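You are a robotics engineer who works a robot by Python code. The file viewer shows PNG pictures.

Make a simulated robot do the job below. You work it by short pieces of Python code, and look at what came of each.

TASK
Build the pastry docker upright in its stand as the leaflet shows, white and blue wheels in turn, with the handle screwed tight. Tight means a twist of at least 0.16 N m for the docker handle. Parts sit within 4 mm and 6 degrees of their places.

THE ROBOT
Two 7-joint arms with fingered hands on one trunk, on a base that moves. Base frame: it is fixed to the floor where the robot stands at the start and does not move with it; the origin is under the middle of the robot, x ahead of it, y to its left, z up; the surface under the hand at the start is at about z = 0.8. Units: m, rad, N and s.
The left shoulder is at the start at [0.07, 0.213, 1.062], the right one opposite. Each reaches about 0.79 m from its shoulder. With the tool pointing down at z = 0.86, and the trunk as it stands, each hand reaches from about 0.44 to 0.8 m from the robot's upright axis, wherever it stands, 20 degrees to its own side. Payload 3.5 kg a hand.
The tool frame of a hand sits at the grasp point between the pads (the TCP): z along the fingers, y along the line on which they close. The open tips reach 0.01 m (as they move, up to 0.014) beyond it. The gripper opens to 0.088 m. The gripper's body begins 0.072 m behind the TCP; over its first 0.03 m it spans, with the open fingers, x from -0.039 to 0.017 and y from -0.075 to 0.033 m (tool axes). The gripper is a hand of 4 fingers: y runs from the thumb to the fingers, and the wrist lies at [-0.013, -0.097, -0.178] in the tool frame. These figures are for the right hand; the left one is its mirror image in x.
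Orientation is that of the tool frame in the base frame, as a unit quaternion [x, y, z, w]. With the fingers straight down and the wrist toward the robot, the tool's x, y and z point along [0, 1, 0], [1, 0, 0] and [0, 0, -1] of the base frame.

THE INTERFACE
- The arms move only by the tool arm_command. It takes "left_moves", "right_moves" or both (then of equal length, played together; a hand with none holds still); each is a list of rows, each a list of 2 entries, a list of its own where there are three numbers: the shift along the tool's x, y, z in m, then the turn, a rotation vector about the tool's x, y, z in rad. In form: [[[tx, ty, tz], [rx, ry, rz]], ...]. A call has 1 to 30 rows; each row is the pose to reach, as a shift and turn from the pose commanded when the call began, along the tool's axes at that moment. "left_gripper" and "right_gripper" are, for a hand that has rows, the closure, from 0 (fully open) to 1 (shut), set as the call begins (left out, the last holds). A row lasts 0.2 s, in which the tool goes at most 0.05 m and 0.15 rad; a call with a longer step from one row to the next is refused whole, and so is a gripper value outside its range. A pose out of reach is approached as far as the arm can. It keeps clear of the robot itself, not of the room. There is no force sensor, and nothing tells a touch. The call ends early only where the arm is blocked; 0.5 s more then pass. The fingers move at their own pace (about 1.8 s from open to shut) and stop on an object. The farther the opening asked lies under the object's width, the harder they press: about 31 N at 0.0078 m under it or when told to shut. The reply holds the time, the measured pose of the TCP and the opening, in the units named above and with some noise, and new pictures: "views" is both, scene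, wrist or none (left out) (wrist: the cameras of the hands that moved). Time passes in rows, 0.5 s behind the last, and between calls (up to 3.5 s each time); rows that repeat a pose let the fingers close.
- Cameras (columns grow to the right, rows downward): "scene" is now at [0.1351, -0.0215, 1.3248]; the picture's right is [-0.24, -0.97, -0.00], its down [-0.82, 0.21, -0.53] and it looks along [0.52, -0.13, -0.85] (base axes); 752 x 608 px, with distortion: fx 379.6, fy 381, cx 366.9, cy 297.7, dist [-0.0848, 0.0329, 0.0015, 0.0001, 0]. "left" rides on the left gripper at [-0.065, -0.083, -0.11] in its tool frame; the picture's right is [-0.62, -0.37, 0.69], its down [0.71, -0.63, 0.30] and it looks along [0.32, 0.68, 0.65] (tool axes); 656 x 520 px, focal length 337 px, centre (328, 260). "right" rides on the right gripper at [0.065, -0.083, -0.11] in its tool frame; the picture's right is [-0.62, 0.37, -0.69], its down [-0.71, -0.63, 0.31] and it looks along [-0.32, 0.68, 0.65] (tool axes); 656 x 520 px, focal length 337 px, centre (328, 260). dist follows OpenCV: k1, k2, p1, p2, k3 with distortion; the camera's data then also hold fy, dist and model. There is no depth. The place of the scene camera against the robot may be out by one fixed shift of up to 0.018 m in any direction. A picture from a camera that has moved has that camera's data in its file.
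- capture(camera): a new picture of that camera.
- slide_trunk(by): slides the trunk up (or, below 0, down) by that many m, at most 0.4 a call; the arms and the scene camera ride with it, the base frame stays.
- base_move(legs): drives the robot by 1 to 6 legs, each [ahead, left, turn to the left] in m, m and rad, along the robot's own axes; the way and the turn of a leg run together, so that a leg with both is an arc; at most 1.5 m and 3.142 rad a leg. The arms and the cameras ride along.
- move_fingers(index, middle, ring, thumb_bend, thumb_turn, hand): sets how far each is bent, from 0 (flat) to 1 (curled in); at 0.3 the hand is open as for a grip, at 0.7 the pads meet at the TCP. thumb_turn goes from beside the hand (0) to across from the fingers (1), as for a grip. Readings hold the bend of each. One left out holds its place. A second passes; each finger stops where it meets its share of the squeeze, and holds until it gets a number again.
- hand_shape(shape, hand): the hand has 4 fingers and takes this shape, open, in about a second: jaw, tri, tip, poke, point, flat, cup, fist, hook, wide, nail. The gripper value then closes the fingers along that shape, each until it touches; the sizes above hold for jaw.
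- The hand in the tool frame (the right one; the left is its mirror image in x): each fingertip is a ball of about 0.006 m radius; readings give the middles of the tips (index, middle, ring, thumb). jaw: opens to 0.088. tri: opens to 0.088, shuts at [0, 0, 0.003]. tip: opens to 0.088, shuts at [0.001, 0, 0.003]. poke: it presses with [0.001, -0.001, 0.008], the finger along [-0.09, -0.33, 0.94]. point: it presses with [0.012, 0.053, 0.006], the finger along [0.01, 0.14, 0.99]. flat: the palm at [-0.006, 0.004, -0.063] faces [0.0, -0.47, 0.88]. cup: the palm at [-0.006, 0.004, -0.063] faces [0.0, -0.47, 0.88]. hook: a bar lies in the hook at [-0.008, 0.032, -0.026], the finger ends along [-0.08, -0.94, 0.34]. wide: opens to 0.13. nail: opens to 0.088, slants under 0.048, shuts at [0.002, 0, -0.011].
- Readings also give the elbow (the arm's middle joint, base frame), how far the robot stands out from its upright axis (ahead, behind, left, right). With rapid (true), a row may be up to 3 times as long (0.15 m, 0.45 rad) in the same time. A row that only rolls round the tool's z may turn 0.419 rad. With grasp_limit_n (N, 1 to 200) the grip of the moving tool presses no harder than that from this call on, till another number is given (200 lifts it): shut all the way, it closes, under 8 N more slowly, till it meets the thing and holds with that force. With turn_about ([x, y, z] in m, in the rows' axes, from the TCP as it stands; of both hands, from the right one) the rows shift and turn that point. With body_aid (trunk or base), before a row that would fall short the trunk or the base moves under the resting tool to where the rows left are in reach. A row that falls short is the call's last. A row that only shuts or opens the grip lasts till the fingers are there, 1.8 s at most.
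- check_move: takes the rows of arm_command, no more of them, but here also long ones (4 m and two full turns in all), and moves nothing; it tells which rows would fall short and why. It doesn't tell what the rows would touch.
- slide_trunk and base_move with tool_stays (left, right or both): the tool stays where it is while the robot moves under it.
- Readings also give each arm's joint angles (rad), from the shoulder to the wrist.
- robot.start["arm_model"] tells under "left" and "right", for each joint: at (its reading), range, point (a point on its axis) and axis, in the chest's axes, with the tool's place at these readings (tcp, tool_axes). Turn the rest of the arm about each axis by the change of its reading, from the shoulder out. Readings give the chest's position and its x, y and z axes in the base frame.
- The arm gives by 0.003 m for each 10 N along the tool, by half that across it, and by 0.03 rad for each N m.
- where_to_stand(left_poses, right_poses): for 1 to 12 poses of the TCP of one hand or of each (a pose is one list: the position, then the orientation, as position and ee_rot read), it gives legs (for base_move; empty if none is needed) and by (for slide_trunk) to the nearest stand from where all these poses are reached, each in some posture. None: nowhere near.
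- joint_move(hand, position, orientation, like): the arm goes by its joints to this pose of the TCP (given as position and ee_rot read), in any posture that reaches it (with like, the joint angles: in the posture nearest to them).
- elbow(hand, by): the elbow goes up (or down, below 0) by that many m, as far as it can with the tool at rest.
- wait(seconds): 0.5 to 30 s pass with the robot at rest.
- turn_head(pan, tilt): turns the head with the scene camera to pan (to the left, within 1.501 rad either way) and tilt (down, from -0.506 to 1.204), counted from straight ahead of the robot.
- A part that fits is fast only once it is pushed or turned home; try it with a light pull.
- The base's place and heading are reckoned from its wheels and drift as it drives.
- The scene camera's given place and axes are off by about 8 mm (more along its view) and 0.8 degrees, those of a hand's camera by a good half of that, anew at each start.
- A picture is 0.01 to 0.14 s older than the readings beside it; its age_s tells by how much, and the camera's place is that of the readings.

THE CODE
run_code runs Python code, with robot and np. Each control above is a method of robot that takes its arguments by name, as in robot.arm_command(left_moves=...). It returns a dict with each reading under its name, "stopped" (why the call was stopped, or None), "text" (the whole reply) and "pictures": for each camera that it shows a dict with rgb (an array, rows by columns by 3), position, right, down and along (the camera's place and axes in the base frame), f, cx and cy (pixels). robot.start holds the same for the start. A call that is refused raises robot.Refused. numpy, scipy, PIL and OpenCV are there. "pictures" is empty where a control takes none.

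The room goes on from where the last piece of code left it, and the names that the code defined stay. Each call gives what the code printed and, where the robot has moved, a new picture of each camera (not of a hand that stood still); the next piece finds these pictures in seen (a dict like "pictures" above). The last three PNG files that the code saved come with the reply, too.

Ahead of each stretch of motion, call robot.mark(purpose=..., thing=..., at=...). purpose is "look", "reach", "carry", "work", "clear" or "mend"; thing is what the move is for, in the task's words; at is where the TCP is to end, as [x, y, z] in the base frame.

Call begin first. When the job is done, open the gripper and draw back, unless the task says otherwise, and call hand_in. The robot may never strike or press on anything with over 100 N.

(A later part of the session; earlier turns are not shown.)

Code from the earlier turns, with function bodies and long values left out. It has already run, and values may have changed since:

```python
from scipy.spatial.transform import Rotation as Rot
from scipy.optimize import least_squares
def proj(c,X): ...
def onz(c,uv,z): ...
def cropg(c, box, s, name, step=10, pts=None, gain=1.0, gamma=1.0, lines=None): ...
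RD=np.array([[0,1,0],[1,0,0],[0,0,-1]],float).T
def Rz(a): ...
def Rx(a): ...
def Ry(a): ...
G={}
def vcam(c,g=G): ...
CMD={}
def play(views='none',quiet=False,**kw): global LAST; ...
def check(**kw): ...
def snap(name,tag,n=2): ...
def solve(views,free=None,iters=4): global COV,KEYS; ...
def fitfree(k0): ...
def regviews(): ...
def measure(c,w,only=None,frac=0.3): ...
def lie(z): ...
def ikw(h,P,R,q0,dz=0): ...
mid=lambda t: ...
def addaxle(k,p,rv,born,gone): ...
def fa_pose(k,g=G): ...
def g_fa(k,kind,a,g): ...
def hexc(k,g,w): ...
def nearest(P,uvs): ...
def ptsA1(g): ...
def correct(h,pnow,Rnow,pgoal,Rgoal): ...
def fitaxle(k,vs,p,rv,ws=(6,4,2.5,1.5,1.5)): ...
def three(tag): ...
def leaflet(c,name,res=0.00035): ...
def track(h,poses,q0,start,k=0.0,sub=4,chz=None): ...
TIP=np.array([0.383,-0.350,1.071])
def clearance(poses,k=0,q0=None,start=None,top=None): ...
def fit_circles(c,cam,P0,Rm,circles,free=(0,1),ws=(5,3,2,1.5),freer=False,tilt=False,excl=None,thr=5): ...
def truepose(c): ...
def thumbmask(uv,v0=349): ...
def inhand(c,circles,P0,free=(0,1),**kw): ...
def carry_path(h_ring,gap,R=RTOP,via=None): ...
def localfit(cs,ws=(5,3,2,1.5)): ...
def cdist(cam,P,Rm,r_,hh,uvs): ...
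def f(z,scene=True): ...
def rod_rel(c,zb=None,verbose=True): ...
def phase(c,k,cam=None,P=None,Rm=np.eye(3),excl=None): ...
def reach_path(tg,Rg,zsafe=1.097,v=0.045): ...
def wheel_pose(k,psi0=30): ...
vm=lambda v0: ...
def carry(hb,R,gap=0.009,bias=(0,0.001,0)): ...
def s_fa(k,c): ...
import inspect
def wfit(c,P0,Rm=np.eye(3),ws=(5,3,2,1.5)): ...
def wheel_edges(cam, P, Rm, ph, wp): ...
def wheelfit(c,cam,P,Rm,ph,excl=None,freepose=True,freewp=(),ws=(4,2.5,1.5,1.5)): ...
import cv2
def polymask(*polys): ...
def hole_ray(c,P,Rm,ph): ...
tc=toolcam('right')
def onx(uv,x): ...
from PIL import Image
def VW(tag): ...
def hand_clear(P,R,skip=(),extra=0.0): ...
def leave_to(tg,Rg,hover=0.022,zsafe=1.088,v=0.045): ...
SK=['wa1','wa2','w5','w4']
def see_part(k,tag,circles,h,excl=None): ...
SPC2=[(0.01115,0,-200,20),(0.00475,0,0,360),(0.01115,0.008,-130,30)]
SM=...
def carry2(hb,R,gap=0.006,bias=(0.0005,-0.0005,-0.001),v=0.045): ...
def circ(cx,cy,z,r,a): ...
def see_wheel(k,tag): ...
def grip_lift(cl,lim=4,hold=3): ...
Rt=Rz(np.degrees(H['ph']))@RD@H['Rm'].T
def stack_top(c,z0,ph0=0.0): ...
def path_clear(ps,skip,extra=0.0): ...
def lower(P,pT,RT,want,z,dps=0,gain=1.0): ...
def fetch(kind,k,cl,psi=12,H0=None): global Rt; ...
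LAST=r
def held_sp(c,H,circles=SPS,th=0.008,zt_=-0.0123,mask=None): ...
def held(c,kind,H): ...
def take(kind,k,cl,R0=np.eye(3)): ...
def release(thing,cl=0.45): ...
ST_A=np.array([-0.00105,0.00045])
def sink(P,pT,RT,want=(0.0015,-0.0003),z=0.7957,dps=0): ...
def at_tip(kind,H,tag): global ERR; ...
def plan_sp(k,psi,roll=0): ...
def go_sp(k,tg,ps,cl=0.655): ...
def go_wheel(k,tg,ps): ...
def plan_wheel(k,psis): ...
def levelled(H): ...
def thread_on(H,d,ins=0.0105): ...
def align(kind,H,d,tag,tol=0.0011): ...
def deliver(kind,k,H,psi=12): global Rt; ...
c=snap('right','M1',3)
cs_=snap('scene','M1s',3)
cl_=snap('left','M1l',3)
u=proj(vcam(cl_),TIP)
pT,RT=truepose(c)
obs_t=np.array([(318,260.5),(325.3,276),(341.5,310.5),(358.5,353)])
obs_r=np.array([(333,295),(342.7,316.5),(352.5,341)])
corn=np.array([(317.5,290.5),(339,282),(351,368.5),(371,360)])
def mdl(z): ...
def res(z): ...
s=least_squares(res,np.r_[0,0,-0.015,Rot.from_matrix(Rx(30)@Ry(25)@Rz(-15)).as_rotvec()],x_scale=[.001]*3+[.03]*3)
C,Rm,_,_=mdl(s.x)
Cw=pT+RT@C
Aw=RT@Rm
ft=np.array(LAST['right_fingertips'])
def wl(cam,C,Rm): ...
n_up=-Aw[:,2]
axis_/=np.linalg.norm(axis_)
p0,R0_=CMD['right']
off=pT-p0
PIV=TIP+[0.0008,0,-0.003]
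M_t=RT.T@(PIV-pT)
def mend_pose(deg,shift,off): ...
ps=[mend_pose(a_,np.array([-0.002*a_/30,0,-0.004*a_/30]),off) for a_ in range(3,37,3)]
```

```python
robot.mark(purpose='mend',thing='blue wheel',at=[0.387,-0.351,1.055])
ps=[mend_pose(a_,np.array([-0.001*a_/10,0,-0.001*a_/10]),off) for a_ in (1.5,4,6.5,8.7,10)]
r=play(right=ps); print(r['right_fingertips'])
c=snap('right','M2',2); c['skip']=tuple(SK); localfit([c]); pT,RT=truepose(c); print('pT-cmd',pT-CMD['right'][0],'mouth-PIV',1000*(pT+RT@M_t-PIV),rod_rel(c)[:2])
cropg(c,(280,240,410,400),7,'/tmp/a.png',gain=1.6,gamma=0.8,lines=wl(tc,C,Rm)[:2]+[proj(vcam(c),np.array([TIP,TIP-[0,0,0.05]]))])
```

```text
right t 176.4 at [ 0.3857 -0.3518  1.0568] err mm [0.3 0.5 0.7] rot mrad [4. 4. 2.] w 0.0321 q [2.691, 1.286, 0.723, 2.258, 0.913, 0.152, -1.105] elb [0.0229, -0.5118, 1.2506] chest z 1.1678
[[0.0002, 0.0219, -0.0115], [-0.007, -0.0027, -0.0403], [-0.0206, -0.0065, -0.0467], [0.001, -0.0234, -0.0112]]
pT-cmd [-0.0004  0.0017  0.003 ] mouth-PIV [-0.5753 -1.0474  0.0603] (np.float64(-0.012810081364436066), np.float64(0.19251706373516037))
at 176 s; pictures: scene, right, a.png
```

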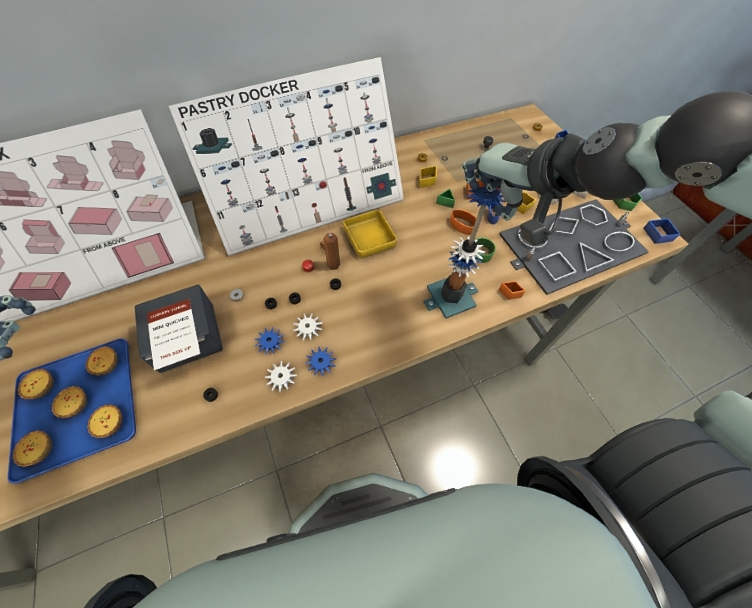

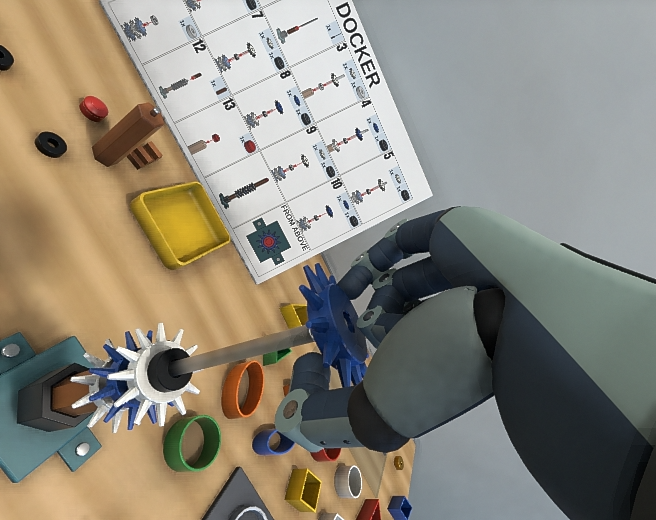

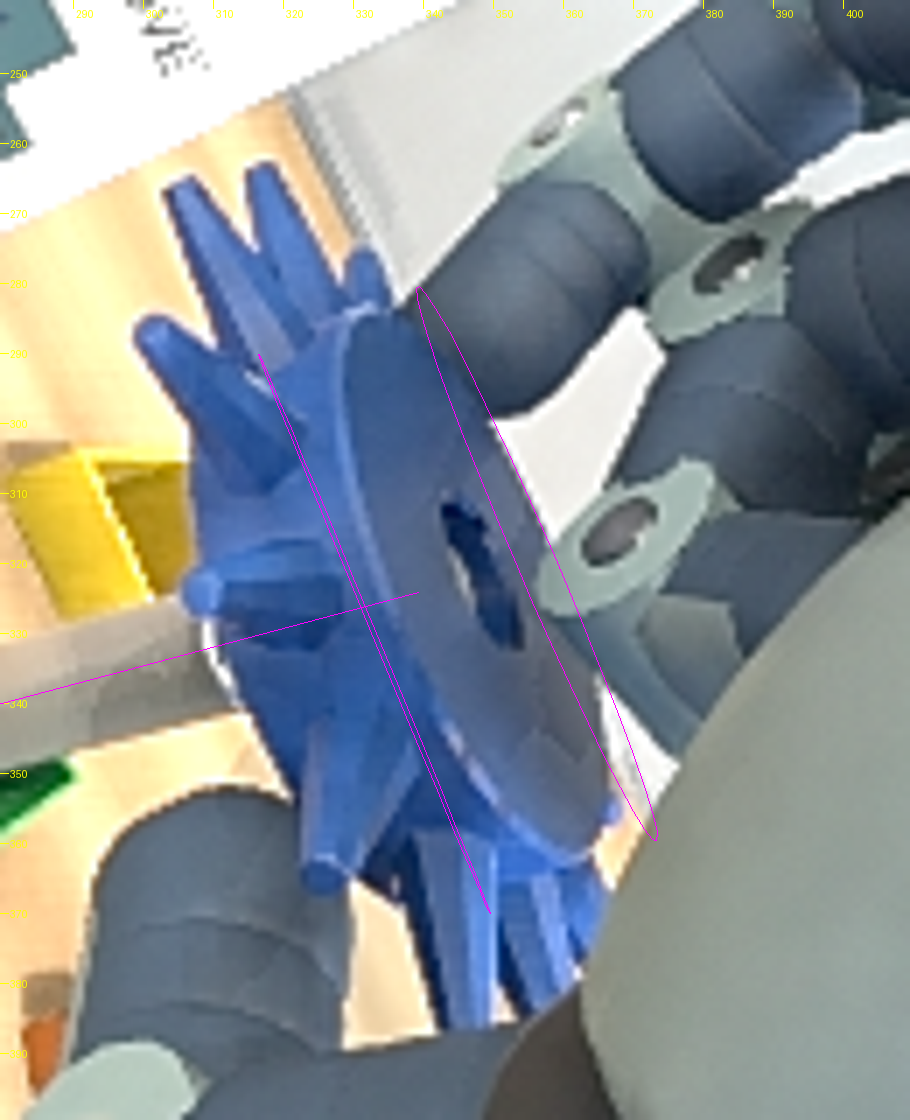

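```python
NM2=polymask([(338,284),(360,250),(420,230),(450,300),(450,440),(270,440),(290,360),(312,348),(322,356),(324,372),(336,376),(338,390),(360,380),(368,360),(366,336),(354,326),(356,312),(346,298)])
best=None
for rx_,ry_ in ((25,10),(20,15),(28,5)):
  for ph_ in (-10,0,10):
    o=wheelfit(c,tc,onz(tc,[348.5,322],-0.0165),Rx(rx_)@Ry(ry_),np.radians(ph_),excl=NM2,ws=(6,5,4,3,2,1.5))
    if best is None or o[4]<best[4]: best=o
P1,Rm1,ph1,_,e,pp=best; print(P1,Rm1[:,2],np.degrees(ph1),e)
Aw=RT@Rm1; Cw=pT+RT@(P1+Rm1[:,2]*0.005); print('centre-TIP',1000*(Cw-TIP),'axis',Aw[:,2],np.degrees(np.arccos(-Aw[2,2])),'tip in wheel',1000*Aw.T@(TIP-Cw))
ft=np.array(LAST['right_fingertips']); C1=P1+Rm1[:,2]*0.005
print('index',1000*Rm1.T@(ft[0]-C1),'thumb',1000*Rm1.T@(ft[3]-C1),'mid DIP',1000*Rm1.T@([-0.007,-0.003,-0.031]-C1))
cropg(c,(280,240,410,400),6,'/tmp/a.png',gain=1.6,gamma=0.8,pts=pp)
cs_=snap('scene','M2s',3); cl_=snap('left','M2l',3)
cropg(cs_,(450,160,530,240),10,'/tmp/b.png',gain=1.4,gamma=0.8)
u=proj(vcam(cl_),TIP); cropg(cl_,(int(u[0])-35,int(u[1])-35,int(u[0])+35,int(u[1])+35),11,'/tmp/c.png',gain=1.4,gamma=0.8)
```

```text
[-0.0006  0.0006 -0.0168] [ 0.1502 -0.3879  0.9094] 13.023006549854836 0.33966971887521424
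centre-TIP [-1.9803  0.3503 -0.3315] axis [-0.2079 -0.0411 -0.9773] 12.233952091846696 tip in wheel [-0.777   1.7408 -0.7212]
index [ 1.1334 21.7242 -8.3488] thumb [ -0.4527 -19.8391   9.6177] mid DIP [ -4.5128  -8.8767 -17.5032]
at 176 s; pictures: a.png, b.png, c.png
```

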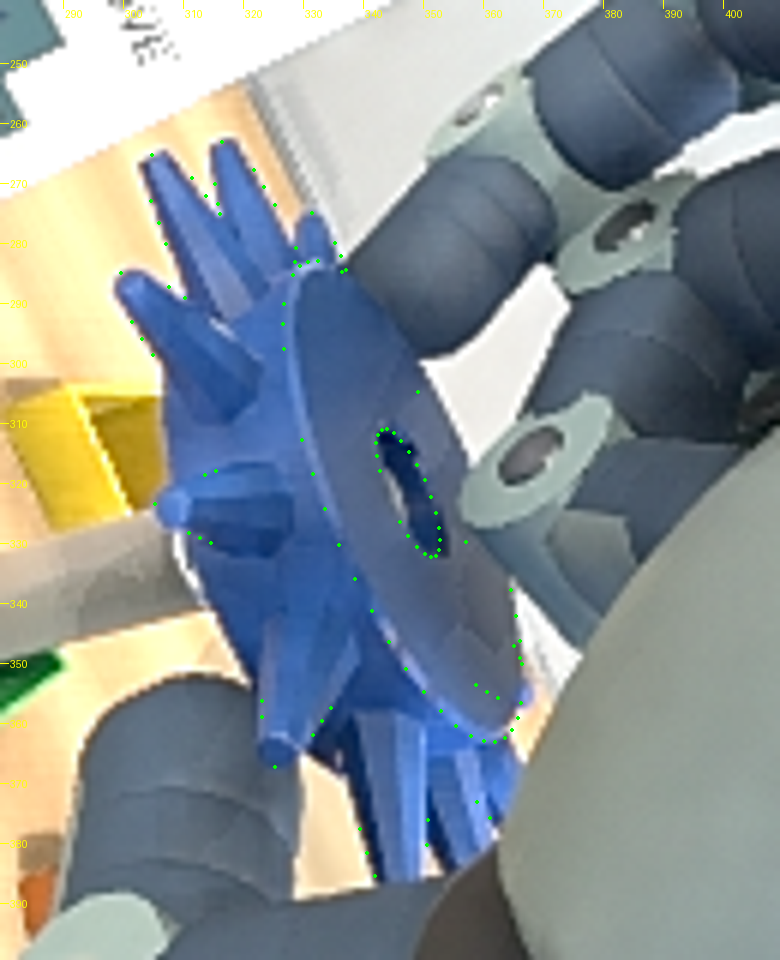

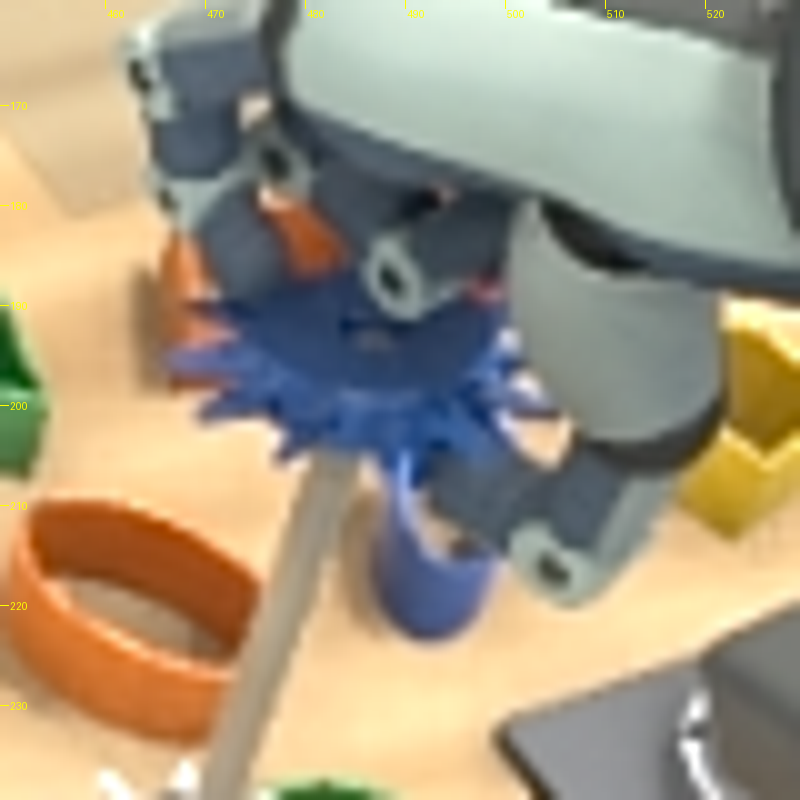

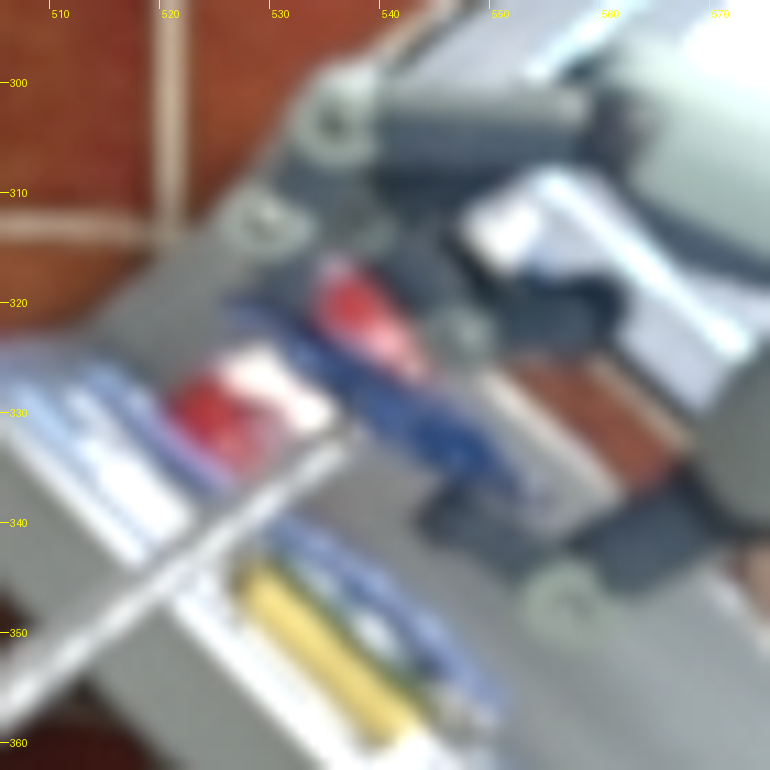

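```python
r=play(right=[CMD['right']],right_gripper=0.22); print(r['right_fingertips'])
c=snap('right','M3',2); c['skip']=tuple(SK)
cropg(c,(100,230,420,440),3.5,'/tmp/a.png',gain=1.2)
```

```text
right t 177.6 at [ 0.3855 -0.3519  1.0571] err mm [0.1 0.4 1. ] rot mrad [-0.  2.  1.] w 0.0687 q [2.693, 1.285, 0.723, 2.258, 0.915, 0.152, -1.105] elb [0.0223, -0.5088, 1.2483] chest z 1.168
[[0.0001, 0.0401, 0.0011], [-0.007, -0.0027, -0.0403], [-0.0206, -0.0065, -0.0467], [0.0004, -0.0411, 0.001]]
at 178 s; pictures: scene, right, a.png
```

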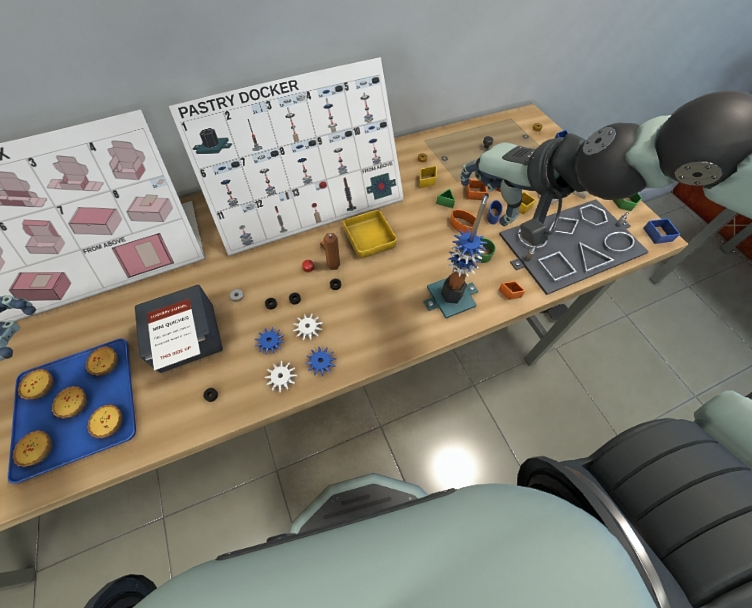

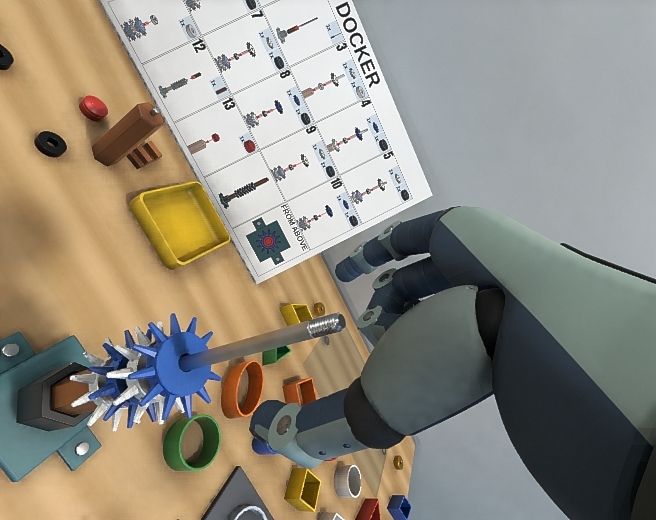

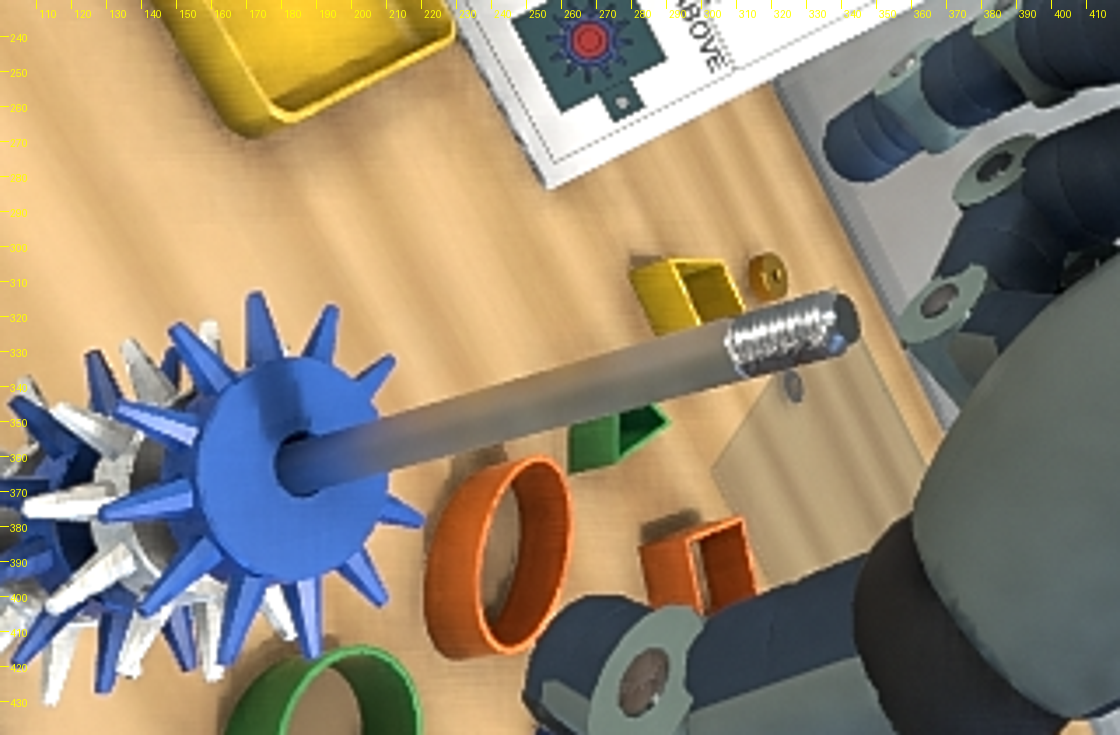

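```python
WMIN=0.095
localfit([c]); o=stack_top(c,0.974); print(rod_rel(c)[:2])
q=vcam(c); print('tip seen',proj(q,TIP))
k='s4'
for psi in (-45,-50,-55,-60):
    for roll in (0,3,6):
        R=Rz(psi)@RD@Ry(roll); P_=np.array([G[k+'x'],G[k+'y'],0.808])-R@[0.0015,0,-0.011]
        print(psi,roll,hand_clear(P_,R,skip=SK+[k],extra=-0.001),end='; ')
    print()
tg,RG,ps=plan_sp(k,-55,3); check(right=ps+[(tg,RG)])
```

```text
stack top [ 0.3819 -0.349   0.9744] axis [-0.0035 -0.0019 -1.    ] phase 5.1 e 0.2
(np.float64(-0.013068877648869659), np.float64(0.543663108077136))
tip seen [338.8829 321.5199]
-45 0 ('h', np.float64(0.9)); -45 3 ('h', np.float64(2.5)); -45 6 ('h', np.float64(3.8)); 
-50 0 ('h', np.float64(3.3)); -50 3 ('h', np.float64(5.5)); -50 6 ('h', np.float64(7.3)); 
-55 0 ('h', np.float64(5.3)); -55 3 ('h', np.float64(8.1)); -55 6 ('h', np.float64(10.6)); 
-60 0 ('h', np.float64(7.0)); -60 3 ('h', np.float64(10.0)); -60 6 ('h', np.float64(13.0)); 
s4 -55 14 min arm-axle 0.199, end q [ 1.75 -0.24  0.71  1.25  1.16  0.07  0.78] elbow [ 0.29 -0.18  1.2 ] margin 0.16 err 0.0001 ('h', np.float64(8.5))
every row is in reach
right fingertips at the last pose, as now bent (base frame): [[0.52, -0.181, 0.796], [0.487, -0.151, 0.836], [0.474, -0.156, 0.843], [0.473, -0.114, 0.796]]
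at 178 s; pictures: scene
```

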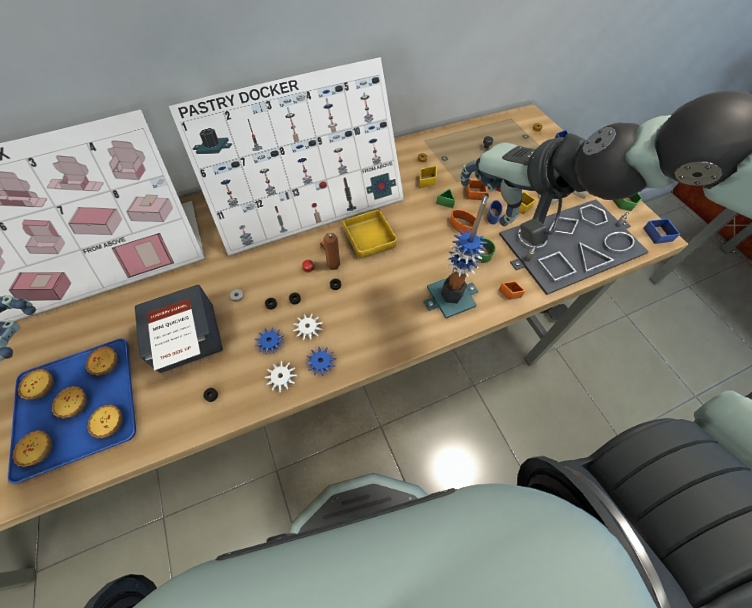

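```python
ps=leave_to(tg,RG,hover=0.024,zsafe=1.10)
c,ok=go_sp(k,tg,ps); print(ok)
```

```text
right t 180.9 at [ 0.4953 -0.1501  0.8205] err mm [-1.8 -2.  -0.4] rot mrad [-6.  0.  3.] w 0.0311 q [1.749, -0.216, 0.723, 1.283, 1.178, 0.096, 0.791] elb [0.2914, -0.1882, 1.2015] chest z 1.1705
s4 at [ 0.498  -0.1449  0.8091] map diff [0.  1.8] e 0.34 tool [ 3.4 -2.4 11.2] pT-cmd [-0.9 -1.  -0.9] tips [0.0009, 0.021, -0.0105] [0.0008, -0.0215, -0.0121]
right t 181.9 at [ 0.4984 -0.1449  0.7955] err mm [0.6 0.9 0. ] rot mrad [-6.  0.  3.] w 0.0311 q [1.674, -0.253, 0.684, 1.192, 1.15, 0.103, 0.775] elb [0.292, -0.1757, 1.1762] chest z 1.1705
s4 at [ 0.4979 -0.1452  0.8091] map diff [-0.1 -0.3] e 0.53 tool [ -0.3   0.  -13.7] pT-cmd [ 1.   1.2 -0.1] tips [0.0009, 0.021, -0.0105] [0.0008, -0.0215, -0.0121]
False
at 182 s; pictures: scene, right, a.png
```

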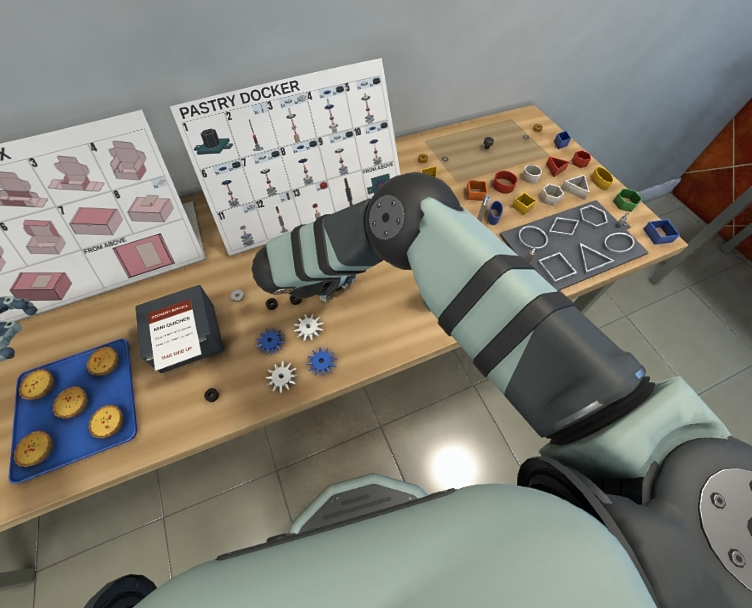

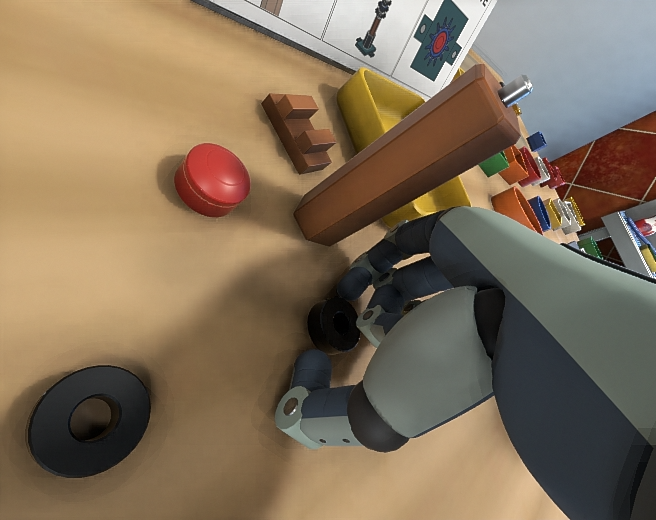

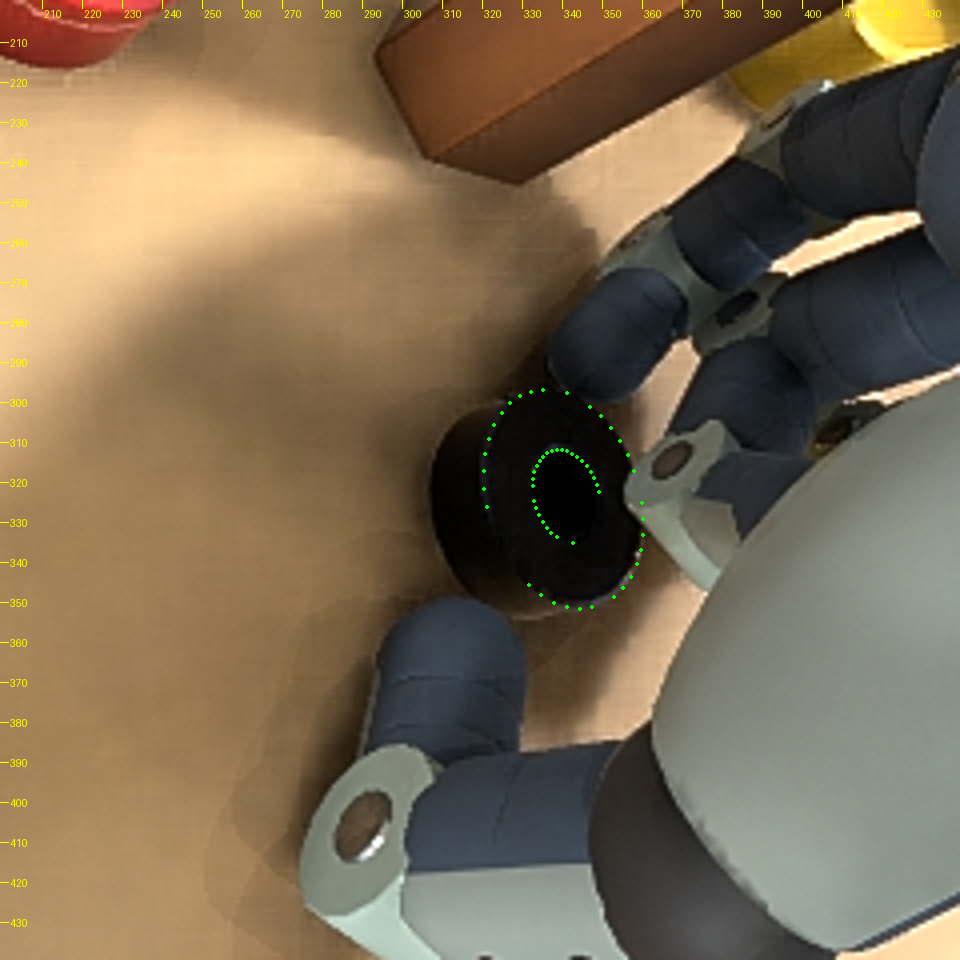

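```python
H=held_sp(c,dict(P=np.array([-0.0005,0.0,-0.0123]),R0=Ry(-3)),mask=polymask([(332,262),(400,230),(450,300),(450,440),(270,440),(296,350),(318,346),(338,362),(360,370),(364,336),(352,325),(356,304),(334,300)]))
p,R=CMD['right']; dx=H['P'][0]-0.0008; print(dx)
p=p+R@[dx,0.0005,0]; p[2]=0.7958
r=play(right=[(p,R)])
c=snap('right','Rs4c',2)
H=held_sp(c,dict(P=np.array([0.001,0.0,-0.0123]),R0=Ry(-3)))
if abs(H['P'][0]-0.001)<0.0012:
    c,H,ok=take('spacer',k,0.785,R0=Ry(-3))
```

```text
held [ -0.3   0.6 -13.1] raw [ -0.8   1.3 -12.3] e 0.15 n 20 tips y 0.021 -0.0215
-0.0010624158615106741
right t 182.4 at [ 0.4971 -0.1459  0.7956] err mm [-0.1  0.9 -0.2] rot mrad [-6.  0.  3.] w 0.0311 q [1.679, -0.248, 0.686, 1.204, 1.15, 0.106, 0.78] elb [0.2905, -0.1801, 1.1804] chest z 1.1705
 held [  1.4   0.3 -12.7] raw [  1.1   0.6 -12.3] e 0.13 n 14 tips y 0.021 -0.0215
right t 184.5 at [ 0.4961 -0.1456  0.8086] err mm [-1.1  1.2 -0.2] rot mrad [-4.  1.  3.] w 0.0187 q [1.717, -0.237, 0.705, 1.243, 1.166, 0.096, 0.785] elb [0.2905, -0.1846, 1.1908] chest z 1.1705
 held [  1.1  -1.3 -12.2] raw [  1.2  -1.4 -12.3] e 0.15 n 19 tips y 0.0143 -0.017
at 184 s; pictures: scene, right, b.png
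```

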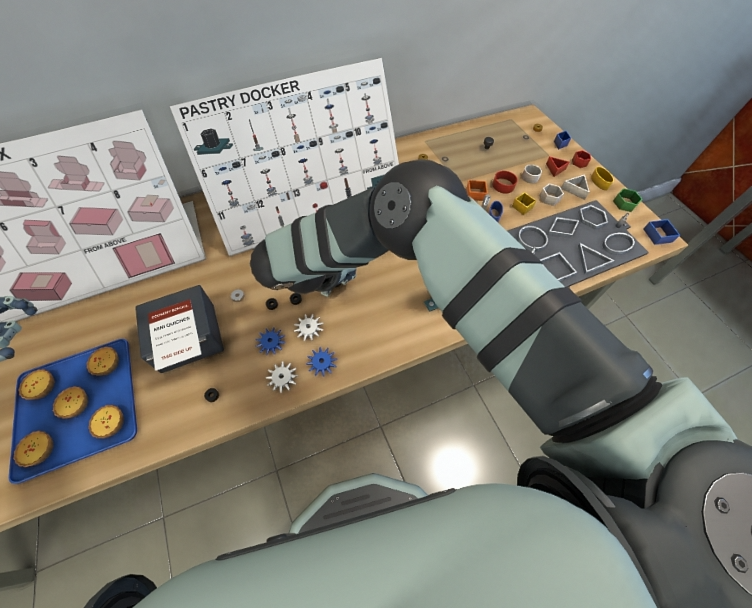

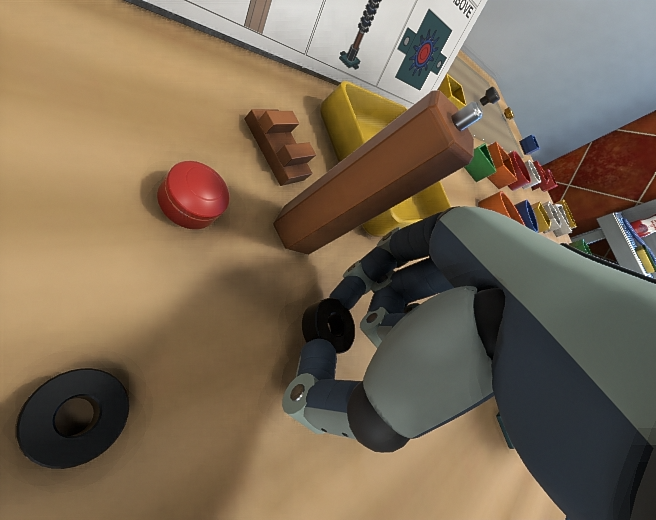

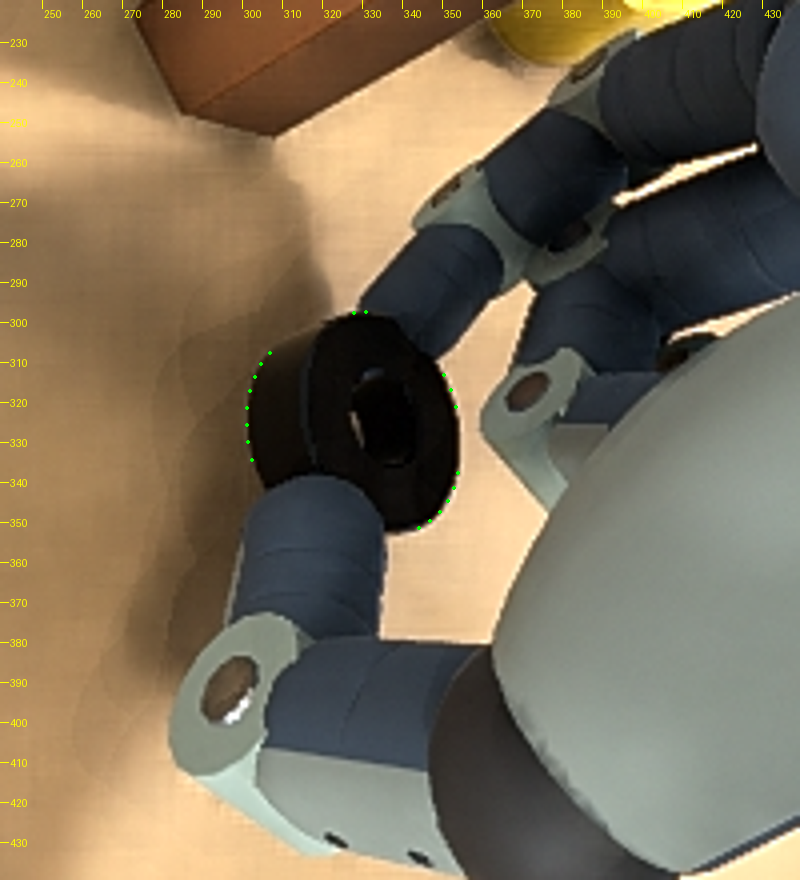

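```python
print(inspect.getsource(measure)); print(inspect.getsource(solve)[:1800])
def refit(tag,skip):
    c=VW(tag); old=c['skip']; sv={n:G[n] for n in G if n.startswith(f"v{c['vid']}_")}; p1,_=truepose(c)
    for n in sv: G[n]=0.0
    c['skip']=tuple(skip); localfit([c]); p2,_=truepose(c); c['skip']=old; G.update(sv); return np.round(1000*(p2-p1),1)
allp=['s1','s2','s3','s4','s5','s6','s7','wa1','wa2','w1','b2','b3','w4','b1','w2','b4','w3','w5']
for t_ in ('Tw3','Ts3','Ts3on','Tb4','Tb4_0'): print(t_,refit(t_,allp))
```

```text
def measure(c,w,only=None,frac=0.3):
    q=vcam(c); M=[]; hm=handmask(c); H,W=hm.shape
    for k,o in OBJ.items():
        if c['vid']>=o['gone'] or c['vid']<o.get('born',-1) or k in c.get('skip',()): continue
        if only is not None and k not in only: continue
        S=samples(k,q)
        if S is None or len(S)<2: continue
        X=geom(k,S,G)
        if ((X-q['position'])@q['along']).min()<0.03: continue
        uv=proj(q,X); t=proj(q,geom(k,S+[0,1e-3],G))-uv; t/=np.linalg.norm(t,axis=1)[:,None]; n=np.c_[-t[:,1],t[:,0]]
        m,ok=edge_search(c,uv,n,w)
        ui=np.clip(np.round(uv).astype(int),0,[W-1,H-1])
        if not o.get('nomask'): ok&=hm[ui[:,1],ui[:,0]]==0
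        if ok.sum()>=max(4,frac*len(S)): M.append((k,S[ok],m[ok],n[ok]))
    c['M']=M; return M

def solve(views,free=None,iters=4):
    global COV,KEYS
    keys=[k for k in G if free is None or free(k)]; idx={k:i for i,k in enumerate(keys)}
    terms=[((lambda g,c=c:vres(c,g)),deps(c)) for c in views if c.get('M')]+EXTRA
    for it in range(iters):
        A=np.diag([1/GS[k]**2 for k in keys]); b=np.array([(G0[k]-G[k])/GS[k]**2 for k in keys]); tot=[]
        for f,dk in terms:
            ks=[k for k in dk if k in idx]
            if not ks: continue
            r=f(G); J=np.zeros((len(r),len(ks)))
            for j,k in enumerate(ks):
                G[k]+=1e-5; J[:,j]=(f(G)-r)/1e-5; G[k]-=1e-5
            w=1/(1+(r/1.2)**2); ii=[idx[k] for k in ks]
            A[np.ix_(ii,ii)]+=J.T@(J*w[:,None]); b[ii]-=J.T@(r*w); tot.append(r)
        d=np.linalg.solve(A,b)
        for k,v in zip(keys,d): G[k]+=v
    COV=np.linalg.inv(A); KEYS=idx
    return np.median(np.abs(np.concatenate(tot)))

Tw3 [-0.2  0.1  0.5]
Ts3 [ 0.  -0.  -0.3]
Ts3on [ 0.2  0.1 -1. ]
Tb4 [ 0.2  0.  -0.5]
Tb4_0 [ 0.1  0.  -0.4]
at 184 s; pictures: none, as the robot has not moved
```

```python
STACK=0.974
_measure0=measure
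def measure(c,w,only=None,frac=0.3):
    M=_measure0(c,w,only,frac); q=vcam(c); a=np.linspace(0,2*np.pi,24)
    X=np.vstack([circ(TIP[0],TIP[1],z,0.029,a) for z in (0.908,STACK)])
    if ((X-q['position'])@q['along']).min()>0.03:
        hull=cv2.convexHull(proj(q,X).astype(np.float32)); N=[]
        for k,S,m,n in M:
            ok=np.array([k=='A7' or cv2.pointPolygonTest(hull,(float(u),float(v)),False)<0 for u,v in m])
            if ok.sum()>=3: N.append((k,S[ok],m[ok],n[ok]))
        M=N
    c['M']=M; return M
WMAX=0.15
def deliver(kind,k,H,psi=12):
    global Rt,WMIN
    if k not in SK: SK.append(k)
    WMIN=STACK-0.896+0.004
    Rh=H['Rm']
    if kind=='wheel':
        rv=Rot.from_matrix(Rh).as_rotvec(degrees=True); Rh=Rx(rv[0]+0.5)@Ry(0.3*rv[1]+3.4)
    Rt=Rz(np.degrees(H['ph']) if kind=='wheel' else psi)@RD@Rh.T
    ps=carry2(H['P']+Rh[:,2]*np.linalg.norm(H['hb']-H['P']),Rt,gap=0.012,bias=(0.0008,-0.0007,-0.0015)); print(len(ps),clearance(ps,k=0.3)[0],path_clear(ps,SK))
    r=play(right=ps,quiet=True)
    c,H,d=at_tip(kind,H,'T'+k); print('  thread edge',round(1000*rod_rel(c)[0],1))
    for i in range(4):
        ax=np.degrees(np.linalg.norm((CMD['right'][1]@H['Rm'][:,2])[:2]))
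        if i>0 and np.linalg.norm(d[:2])<(0.0009 if kind=='wheel' else 0.0011) and ax<2.5: break
        if i==3 or H['e']>(0.4 if kind=='wheel' else 0.7): print('CHECK ALIGN'); return c,H,d,False
        p,R=levelled(H) if ax>1.2 else CMD['right']; dd=d[:2]-(0.5 if i==0 else 0.2)*(ERR-ST_A); dz=max(0,d[2]-0.003)
        p=p-[dd[0],dd[1],0]
        play(right=[(p-[0,0,0.5*dz],R),(p-[0,0,dz],R)] if dz>0.004 else [(p-[0,0,dz],R)],quiet=True)
        c,H,d=at_tip(kind,H,'T'+k+'_%d'%i)
    p,R=CMD['right']; dd=0.7*d[:2]-0.3*(ERR-ST_A); p=p-[dd[0],dd[1],0]; H0=H
    play(right=[(p-[0,0,z],R) for z in (d[2]-0.0005,d[2]+0.0025,d[2]+0.0055)],quiet=True)
    c,H,d=at_tip(kind,H,'T'+k+'on')
    sh=np.linalg.norm(proj(tc,H['P'])-proj(tc,H0['P'])); dt=np.degrees(np.arccos(min(1,H['Rm'][:,2]@H0['Rm'][:,2]))); print('  shift px',round(sh,1),'tilt change',round(dt,1))
    return c,H,d,(sh<2.5 and dt<3.5 and d[2]<-0.003)
def release(thing,cl,d,dz):
    global STACK
    p,R=CMD['right']; more=max(0,0.0098+d[2])
    play(right=[(p-[0,0,more],R)],quiet=True)
    robot.mark(purpose='clear',thing=thing,at=[float(p[0]),float(p[1]),1.096])
    r=play(right=[CMD['right']],right_gripper=cl,quiet=True); STACK+=dz
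    c=snap('right','rel',2); cropg(c,(100,230,400,440),3,'/tmp/c.png',gain=1.2); return c
c,H,d,ok=deliver('spacer',k,H,psi=5); print(ok)
```

```text
14 min arm-axle 0.205, end q [ 2.72  1.07  0.68  2.08  0.95 -0.13 -0.81] elbow [ 0.05 -0.49  1.3 ] margin 0.18 err 0.0001 ('h', np.float64(8.2))
 held [  1.1  -1.7 -12.2] raw [  1.2  -1.8 -12.3] e 0.2 n 20 tips y 0.0143 -0.0179
 hole bottom - TIP [ 0.1  0.5 10.6] axis deg [-0.  -0.1] pT-cmd [-0.2  1.2  0.1]
  thread edge -13.7
 held [  1.2  -1.6 -12.3] raw [  1.2  -1.7 -12.3] e 0.22 n 20 tips y 0.0143 -0.0179
 hole bottom - TIP [0.  0.2 5.4] axis deg [-0.2 -0.1] pT-cmd [-0.7  1.   2.4]
 held [  0.9  -0.7 -13.4] raw [  0.2   0.3 -12.3] e 0.41 n 13 tips y 0.0143 -0.0179
 hole bottom - TIP [ 1.2 -0.6 -4.1] axis deg [-0.1 -0.1] pT-cmd [-0.6  0.3  2.6]
  shift px 3.7 tilt change 0.0
False
at 189 s; pictures: scene, right, a.png
```

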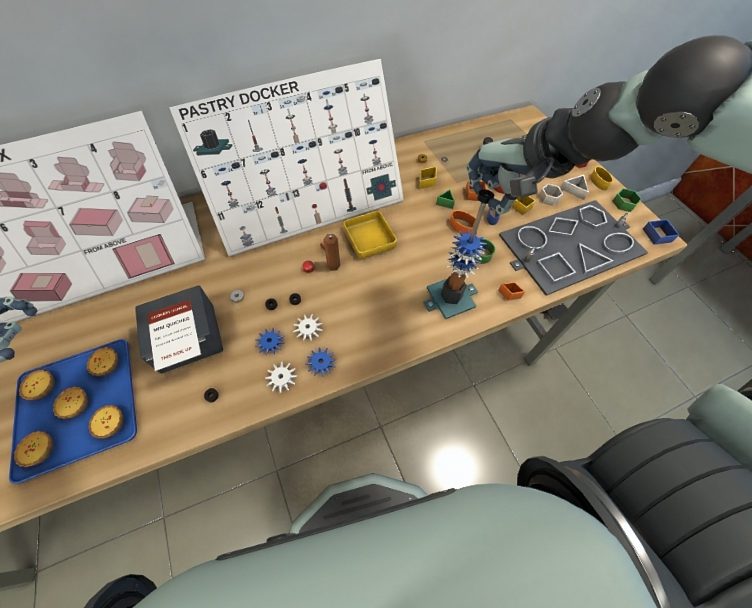

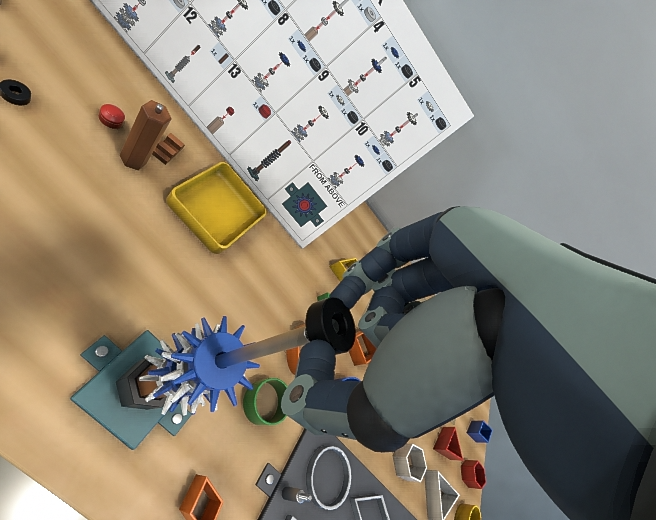

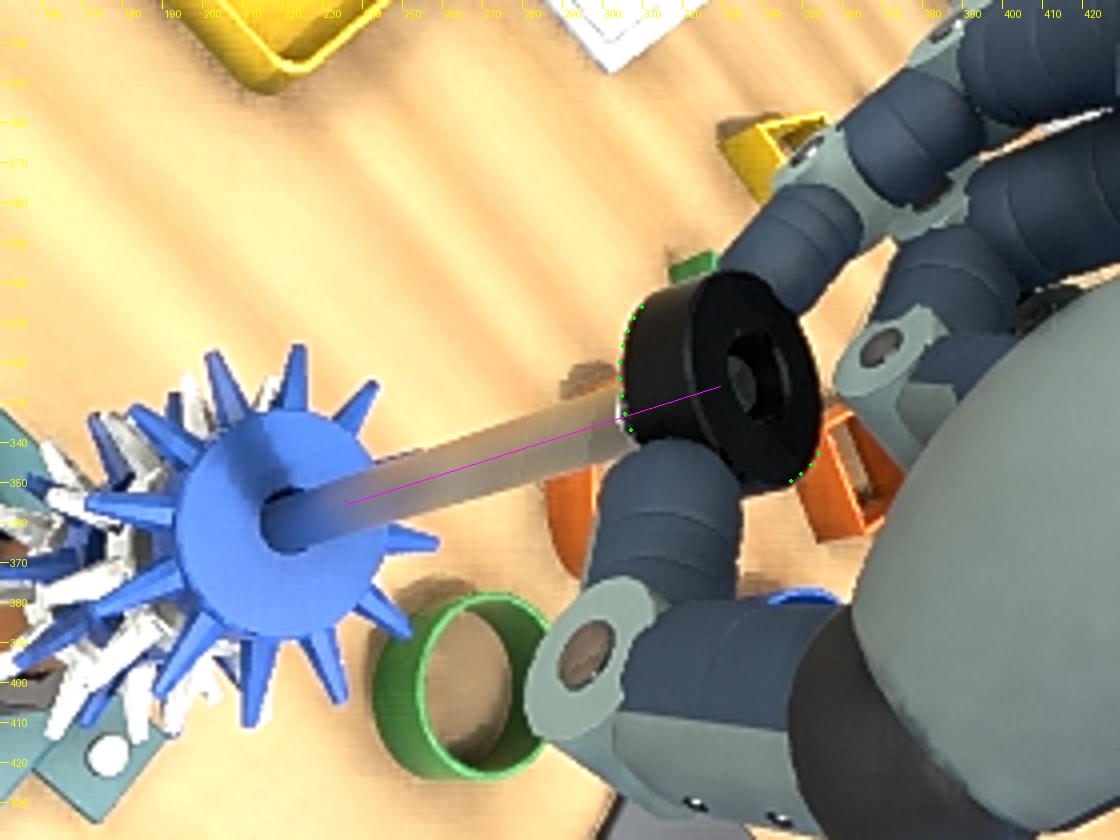

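```python
ims=[]
for t_ in ('Ts4_0','Ts4on','Ts6_0','Ts6on','Ts3','Ts3on'):
    v=VW(t_); ims.append(cropg(v,(275,285,365,365),5,None,gain=3.0,gamma=0.7,lines=[proj(vcam(v),np.array([TIP,TIP-[0,0,0.03]])),proj(vcam(v),circ(TIP[0],TIP[1],TIP[2],0.003,np.linspace(0,6.3,20)))]))
im=Image.new('RGB',(450*3,400*2))
for i,a in enumerate(ims): im.paste(a,(450*(i//2),400*(i%2)))
im.save('/tmp/a.png')
for t_ in ('Ts4_0','Ts4on','Ts6_0','Ts6on','Ts3','Ts3on','Ts5b0','Ts5c'):
    P_,Rm_,rad,e,pp=inhand(VW(t_),SPC2,[0.0015,-0.002,-0.0135],free=(0,1,2),tilt=True,excl=SM); print(t_,np.round(1000*P_,1),np.round(Rot.from_matrix(Rm_).as_rotvec(degrees=True)[:2]-[4,2],1),round(e,2))
```

```text
Ts4_0 [  1.4  -1.9 -12.8] [ 2.  -2.1] 0.22
Ts4on [  1.4  -1.8 -14.6] [6.3 3.3] 0.38
Ts6_0 [  3.6  -1.6 -12.7] [ 1.1 -5.2] 0.33
Ts6on [  2.7  -0.9 -11.2] [ 3.6 -3.9] 0.29
Ts3 [  1.2  -1.5 -13.6] [2.  0.4] 0.26
Ts3on [  0.4  -0.6 -11.3] [5.4 1.2] 0.28
Ts5b0 [  1.6  -2.5 -13.7] [1.1 0.7] 0.34
Ts5c [  1.2  -1.9 -13.1] [ 0.9 -0.1] 0.31
at 189 s; pictures: a.png
```

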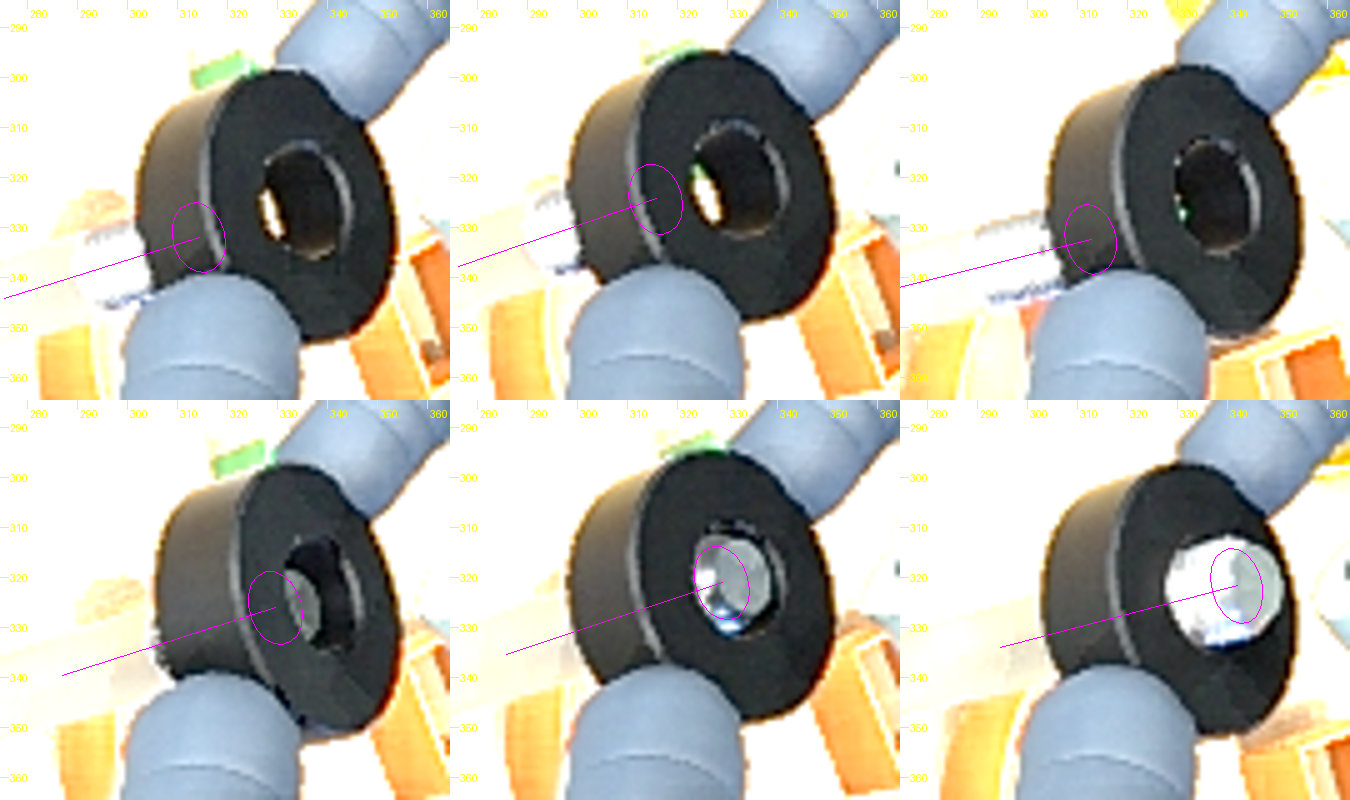

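```python
AIM=np.array([-0.0005,0.0003,0.0012])
def at_tip(kind,H,tag):
    global ERR
    c=snap('right',tag,2); c['skip']=tuple(SK); H=held(c,kind,H); localfit([c]); pT,RT=truepose(c)
    d=pT+RT@H['hb']-TIP-AIM; ax=RT@H['Rm'][:,2]; ERR=(pT-CMD['right'][0])[:2]
    print(' hole bottom - aim',np.round(1000*d,1),'axis deg',np.round(np.degrees(ax[:2]),1),'pT-cmd',np.round(1000*(pT-CMD['right'][0]),1),'marks',[(m[0],len(m[1])) for m in c['M']])
    cropg(c,(150,230,430,440),4,'/tmp/a.png',gain=1.4,pts=H['pp'],lines=[proj(vcam(c),np.array([TIP,TIP-[0,0,0.05]]))])
    return c,H,d
_carry2=carry2
def carry2(hb,R,gap=0.006,bias=(0,0,0),v=0.045): return _carry2(hb,R,gap,np.array(bias)+AIM,v)
p,R=CMD['right']; r=play(right=[(p+[-0.0009,0.0005,-0.001],R),(p+[-0.0009,0.0005,-0.003],R)])
robot.mark(purpose='clear',thing='spacer',at=[float(p[0]),float(p[1]),1.096])
r=play(right=[CMD['right']],right_gripper=0.45,quiet=True); STACK+=0.009
c=snap('right','rel',2); cropg(c,(100,230,400,440),3,'/tmp/c.png',gain=1.2)
k='w2'; tg,RG,ps=plan_wheel(k,(40,10))
```

```text
right t 190.1 at [ 0.3836 -0.3514  1.0564] err mm [-1.  -0.7  0.6] rot mrad [-0.  2. -1.] w 0.0187 q [2.663, 1.119, 0.705, 2.112, 0.956, -0.063, -0.831] elb [0.0491, -0.4958, 1.2938] chest z 1.1724
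w2 40.1 13 min arm-axle 0.132, end q [ 1.74  0.27  0.83  1.79  0.32  0.33 -1.03] elbow [ 0.28 -0.33  1.2 ] margin 0.28 err 0.0002 ('b2', np.float64(13.5))
w2 10.1 13 min arm-axle 0.181, end q [ 1.8   0.04  0.82  1.81  0.67  0.57 -0.21] elbow [ 0.29 -0.26  1.22] margin 0.28 err 0.0002 ('b2', np.float64(0.2))
at 192 s; pictures: scene, right, c.png
```

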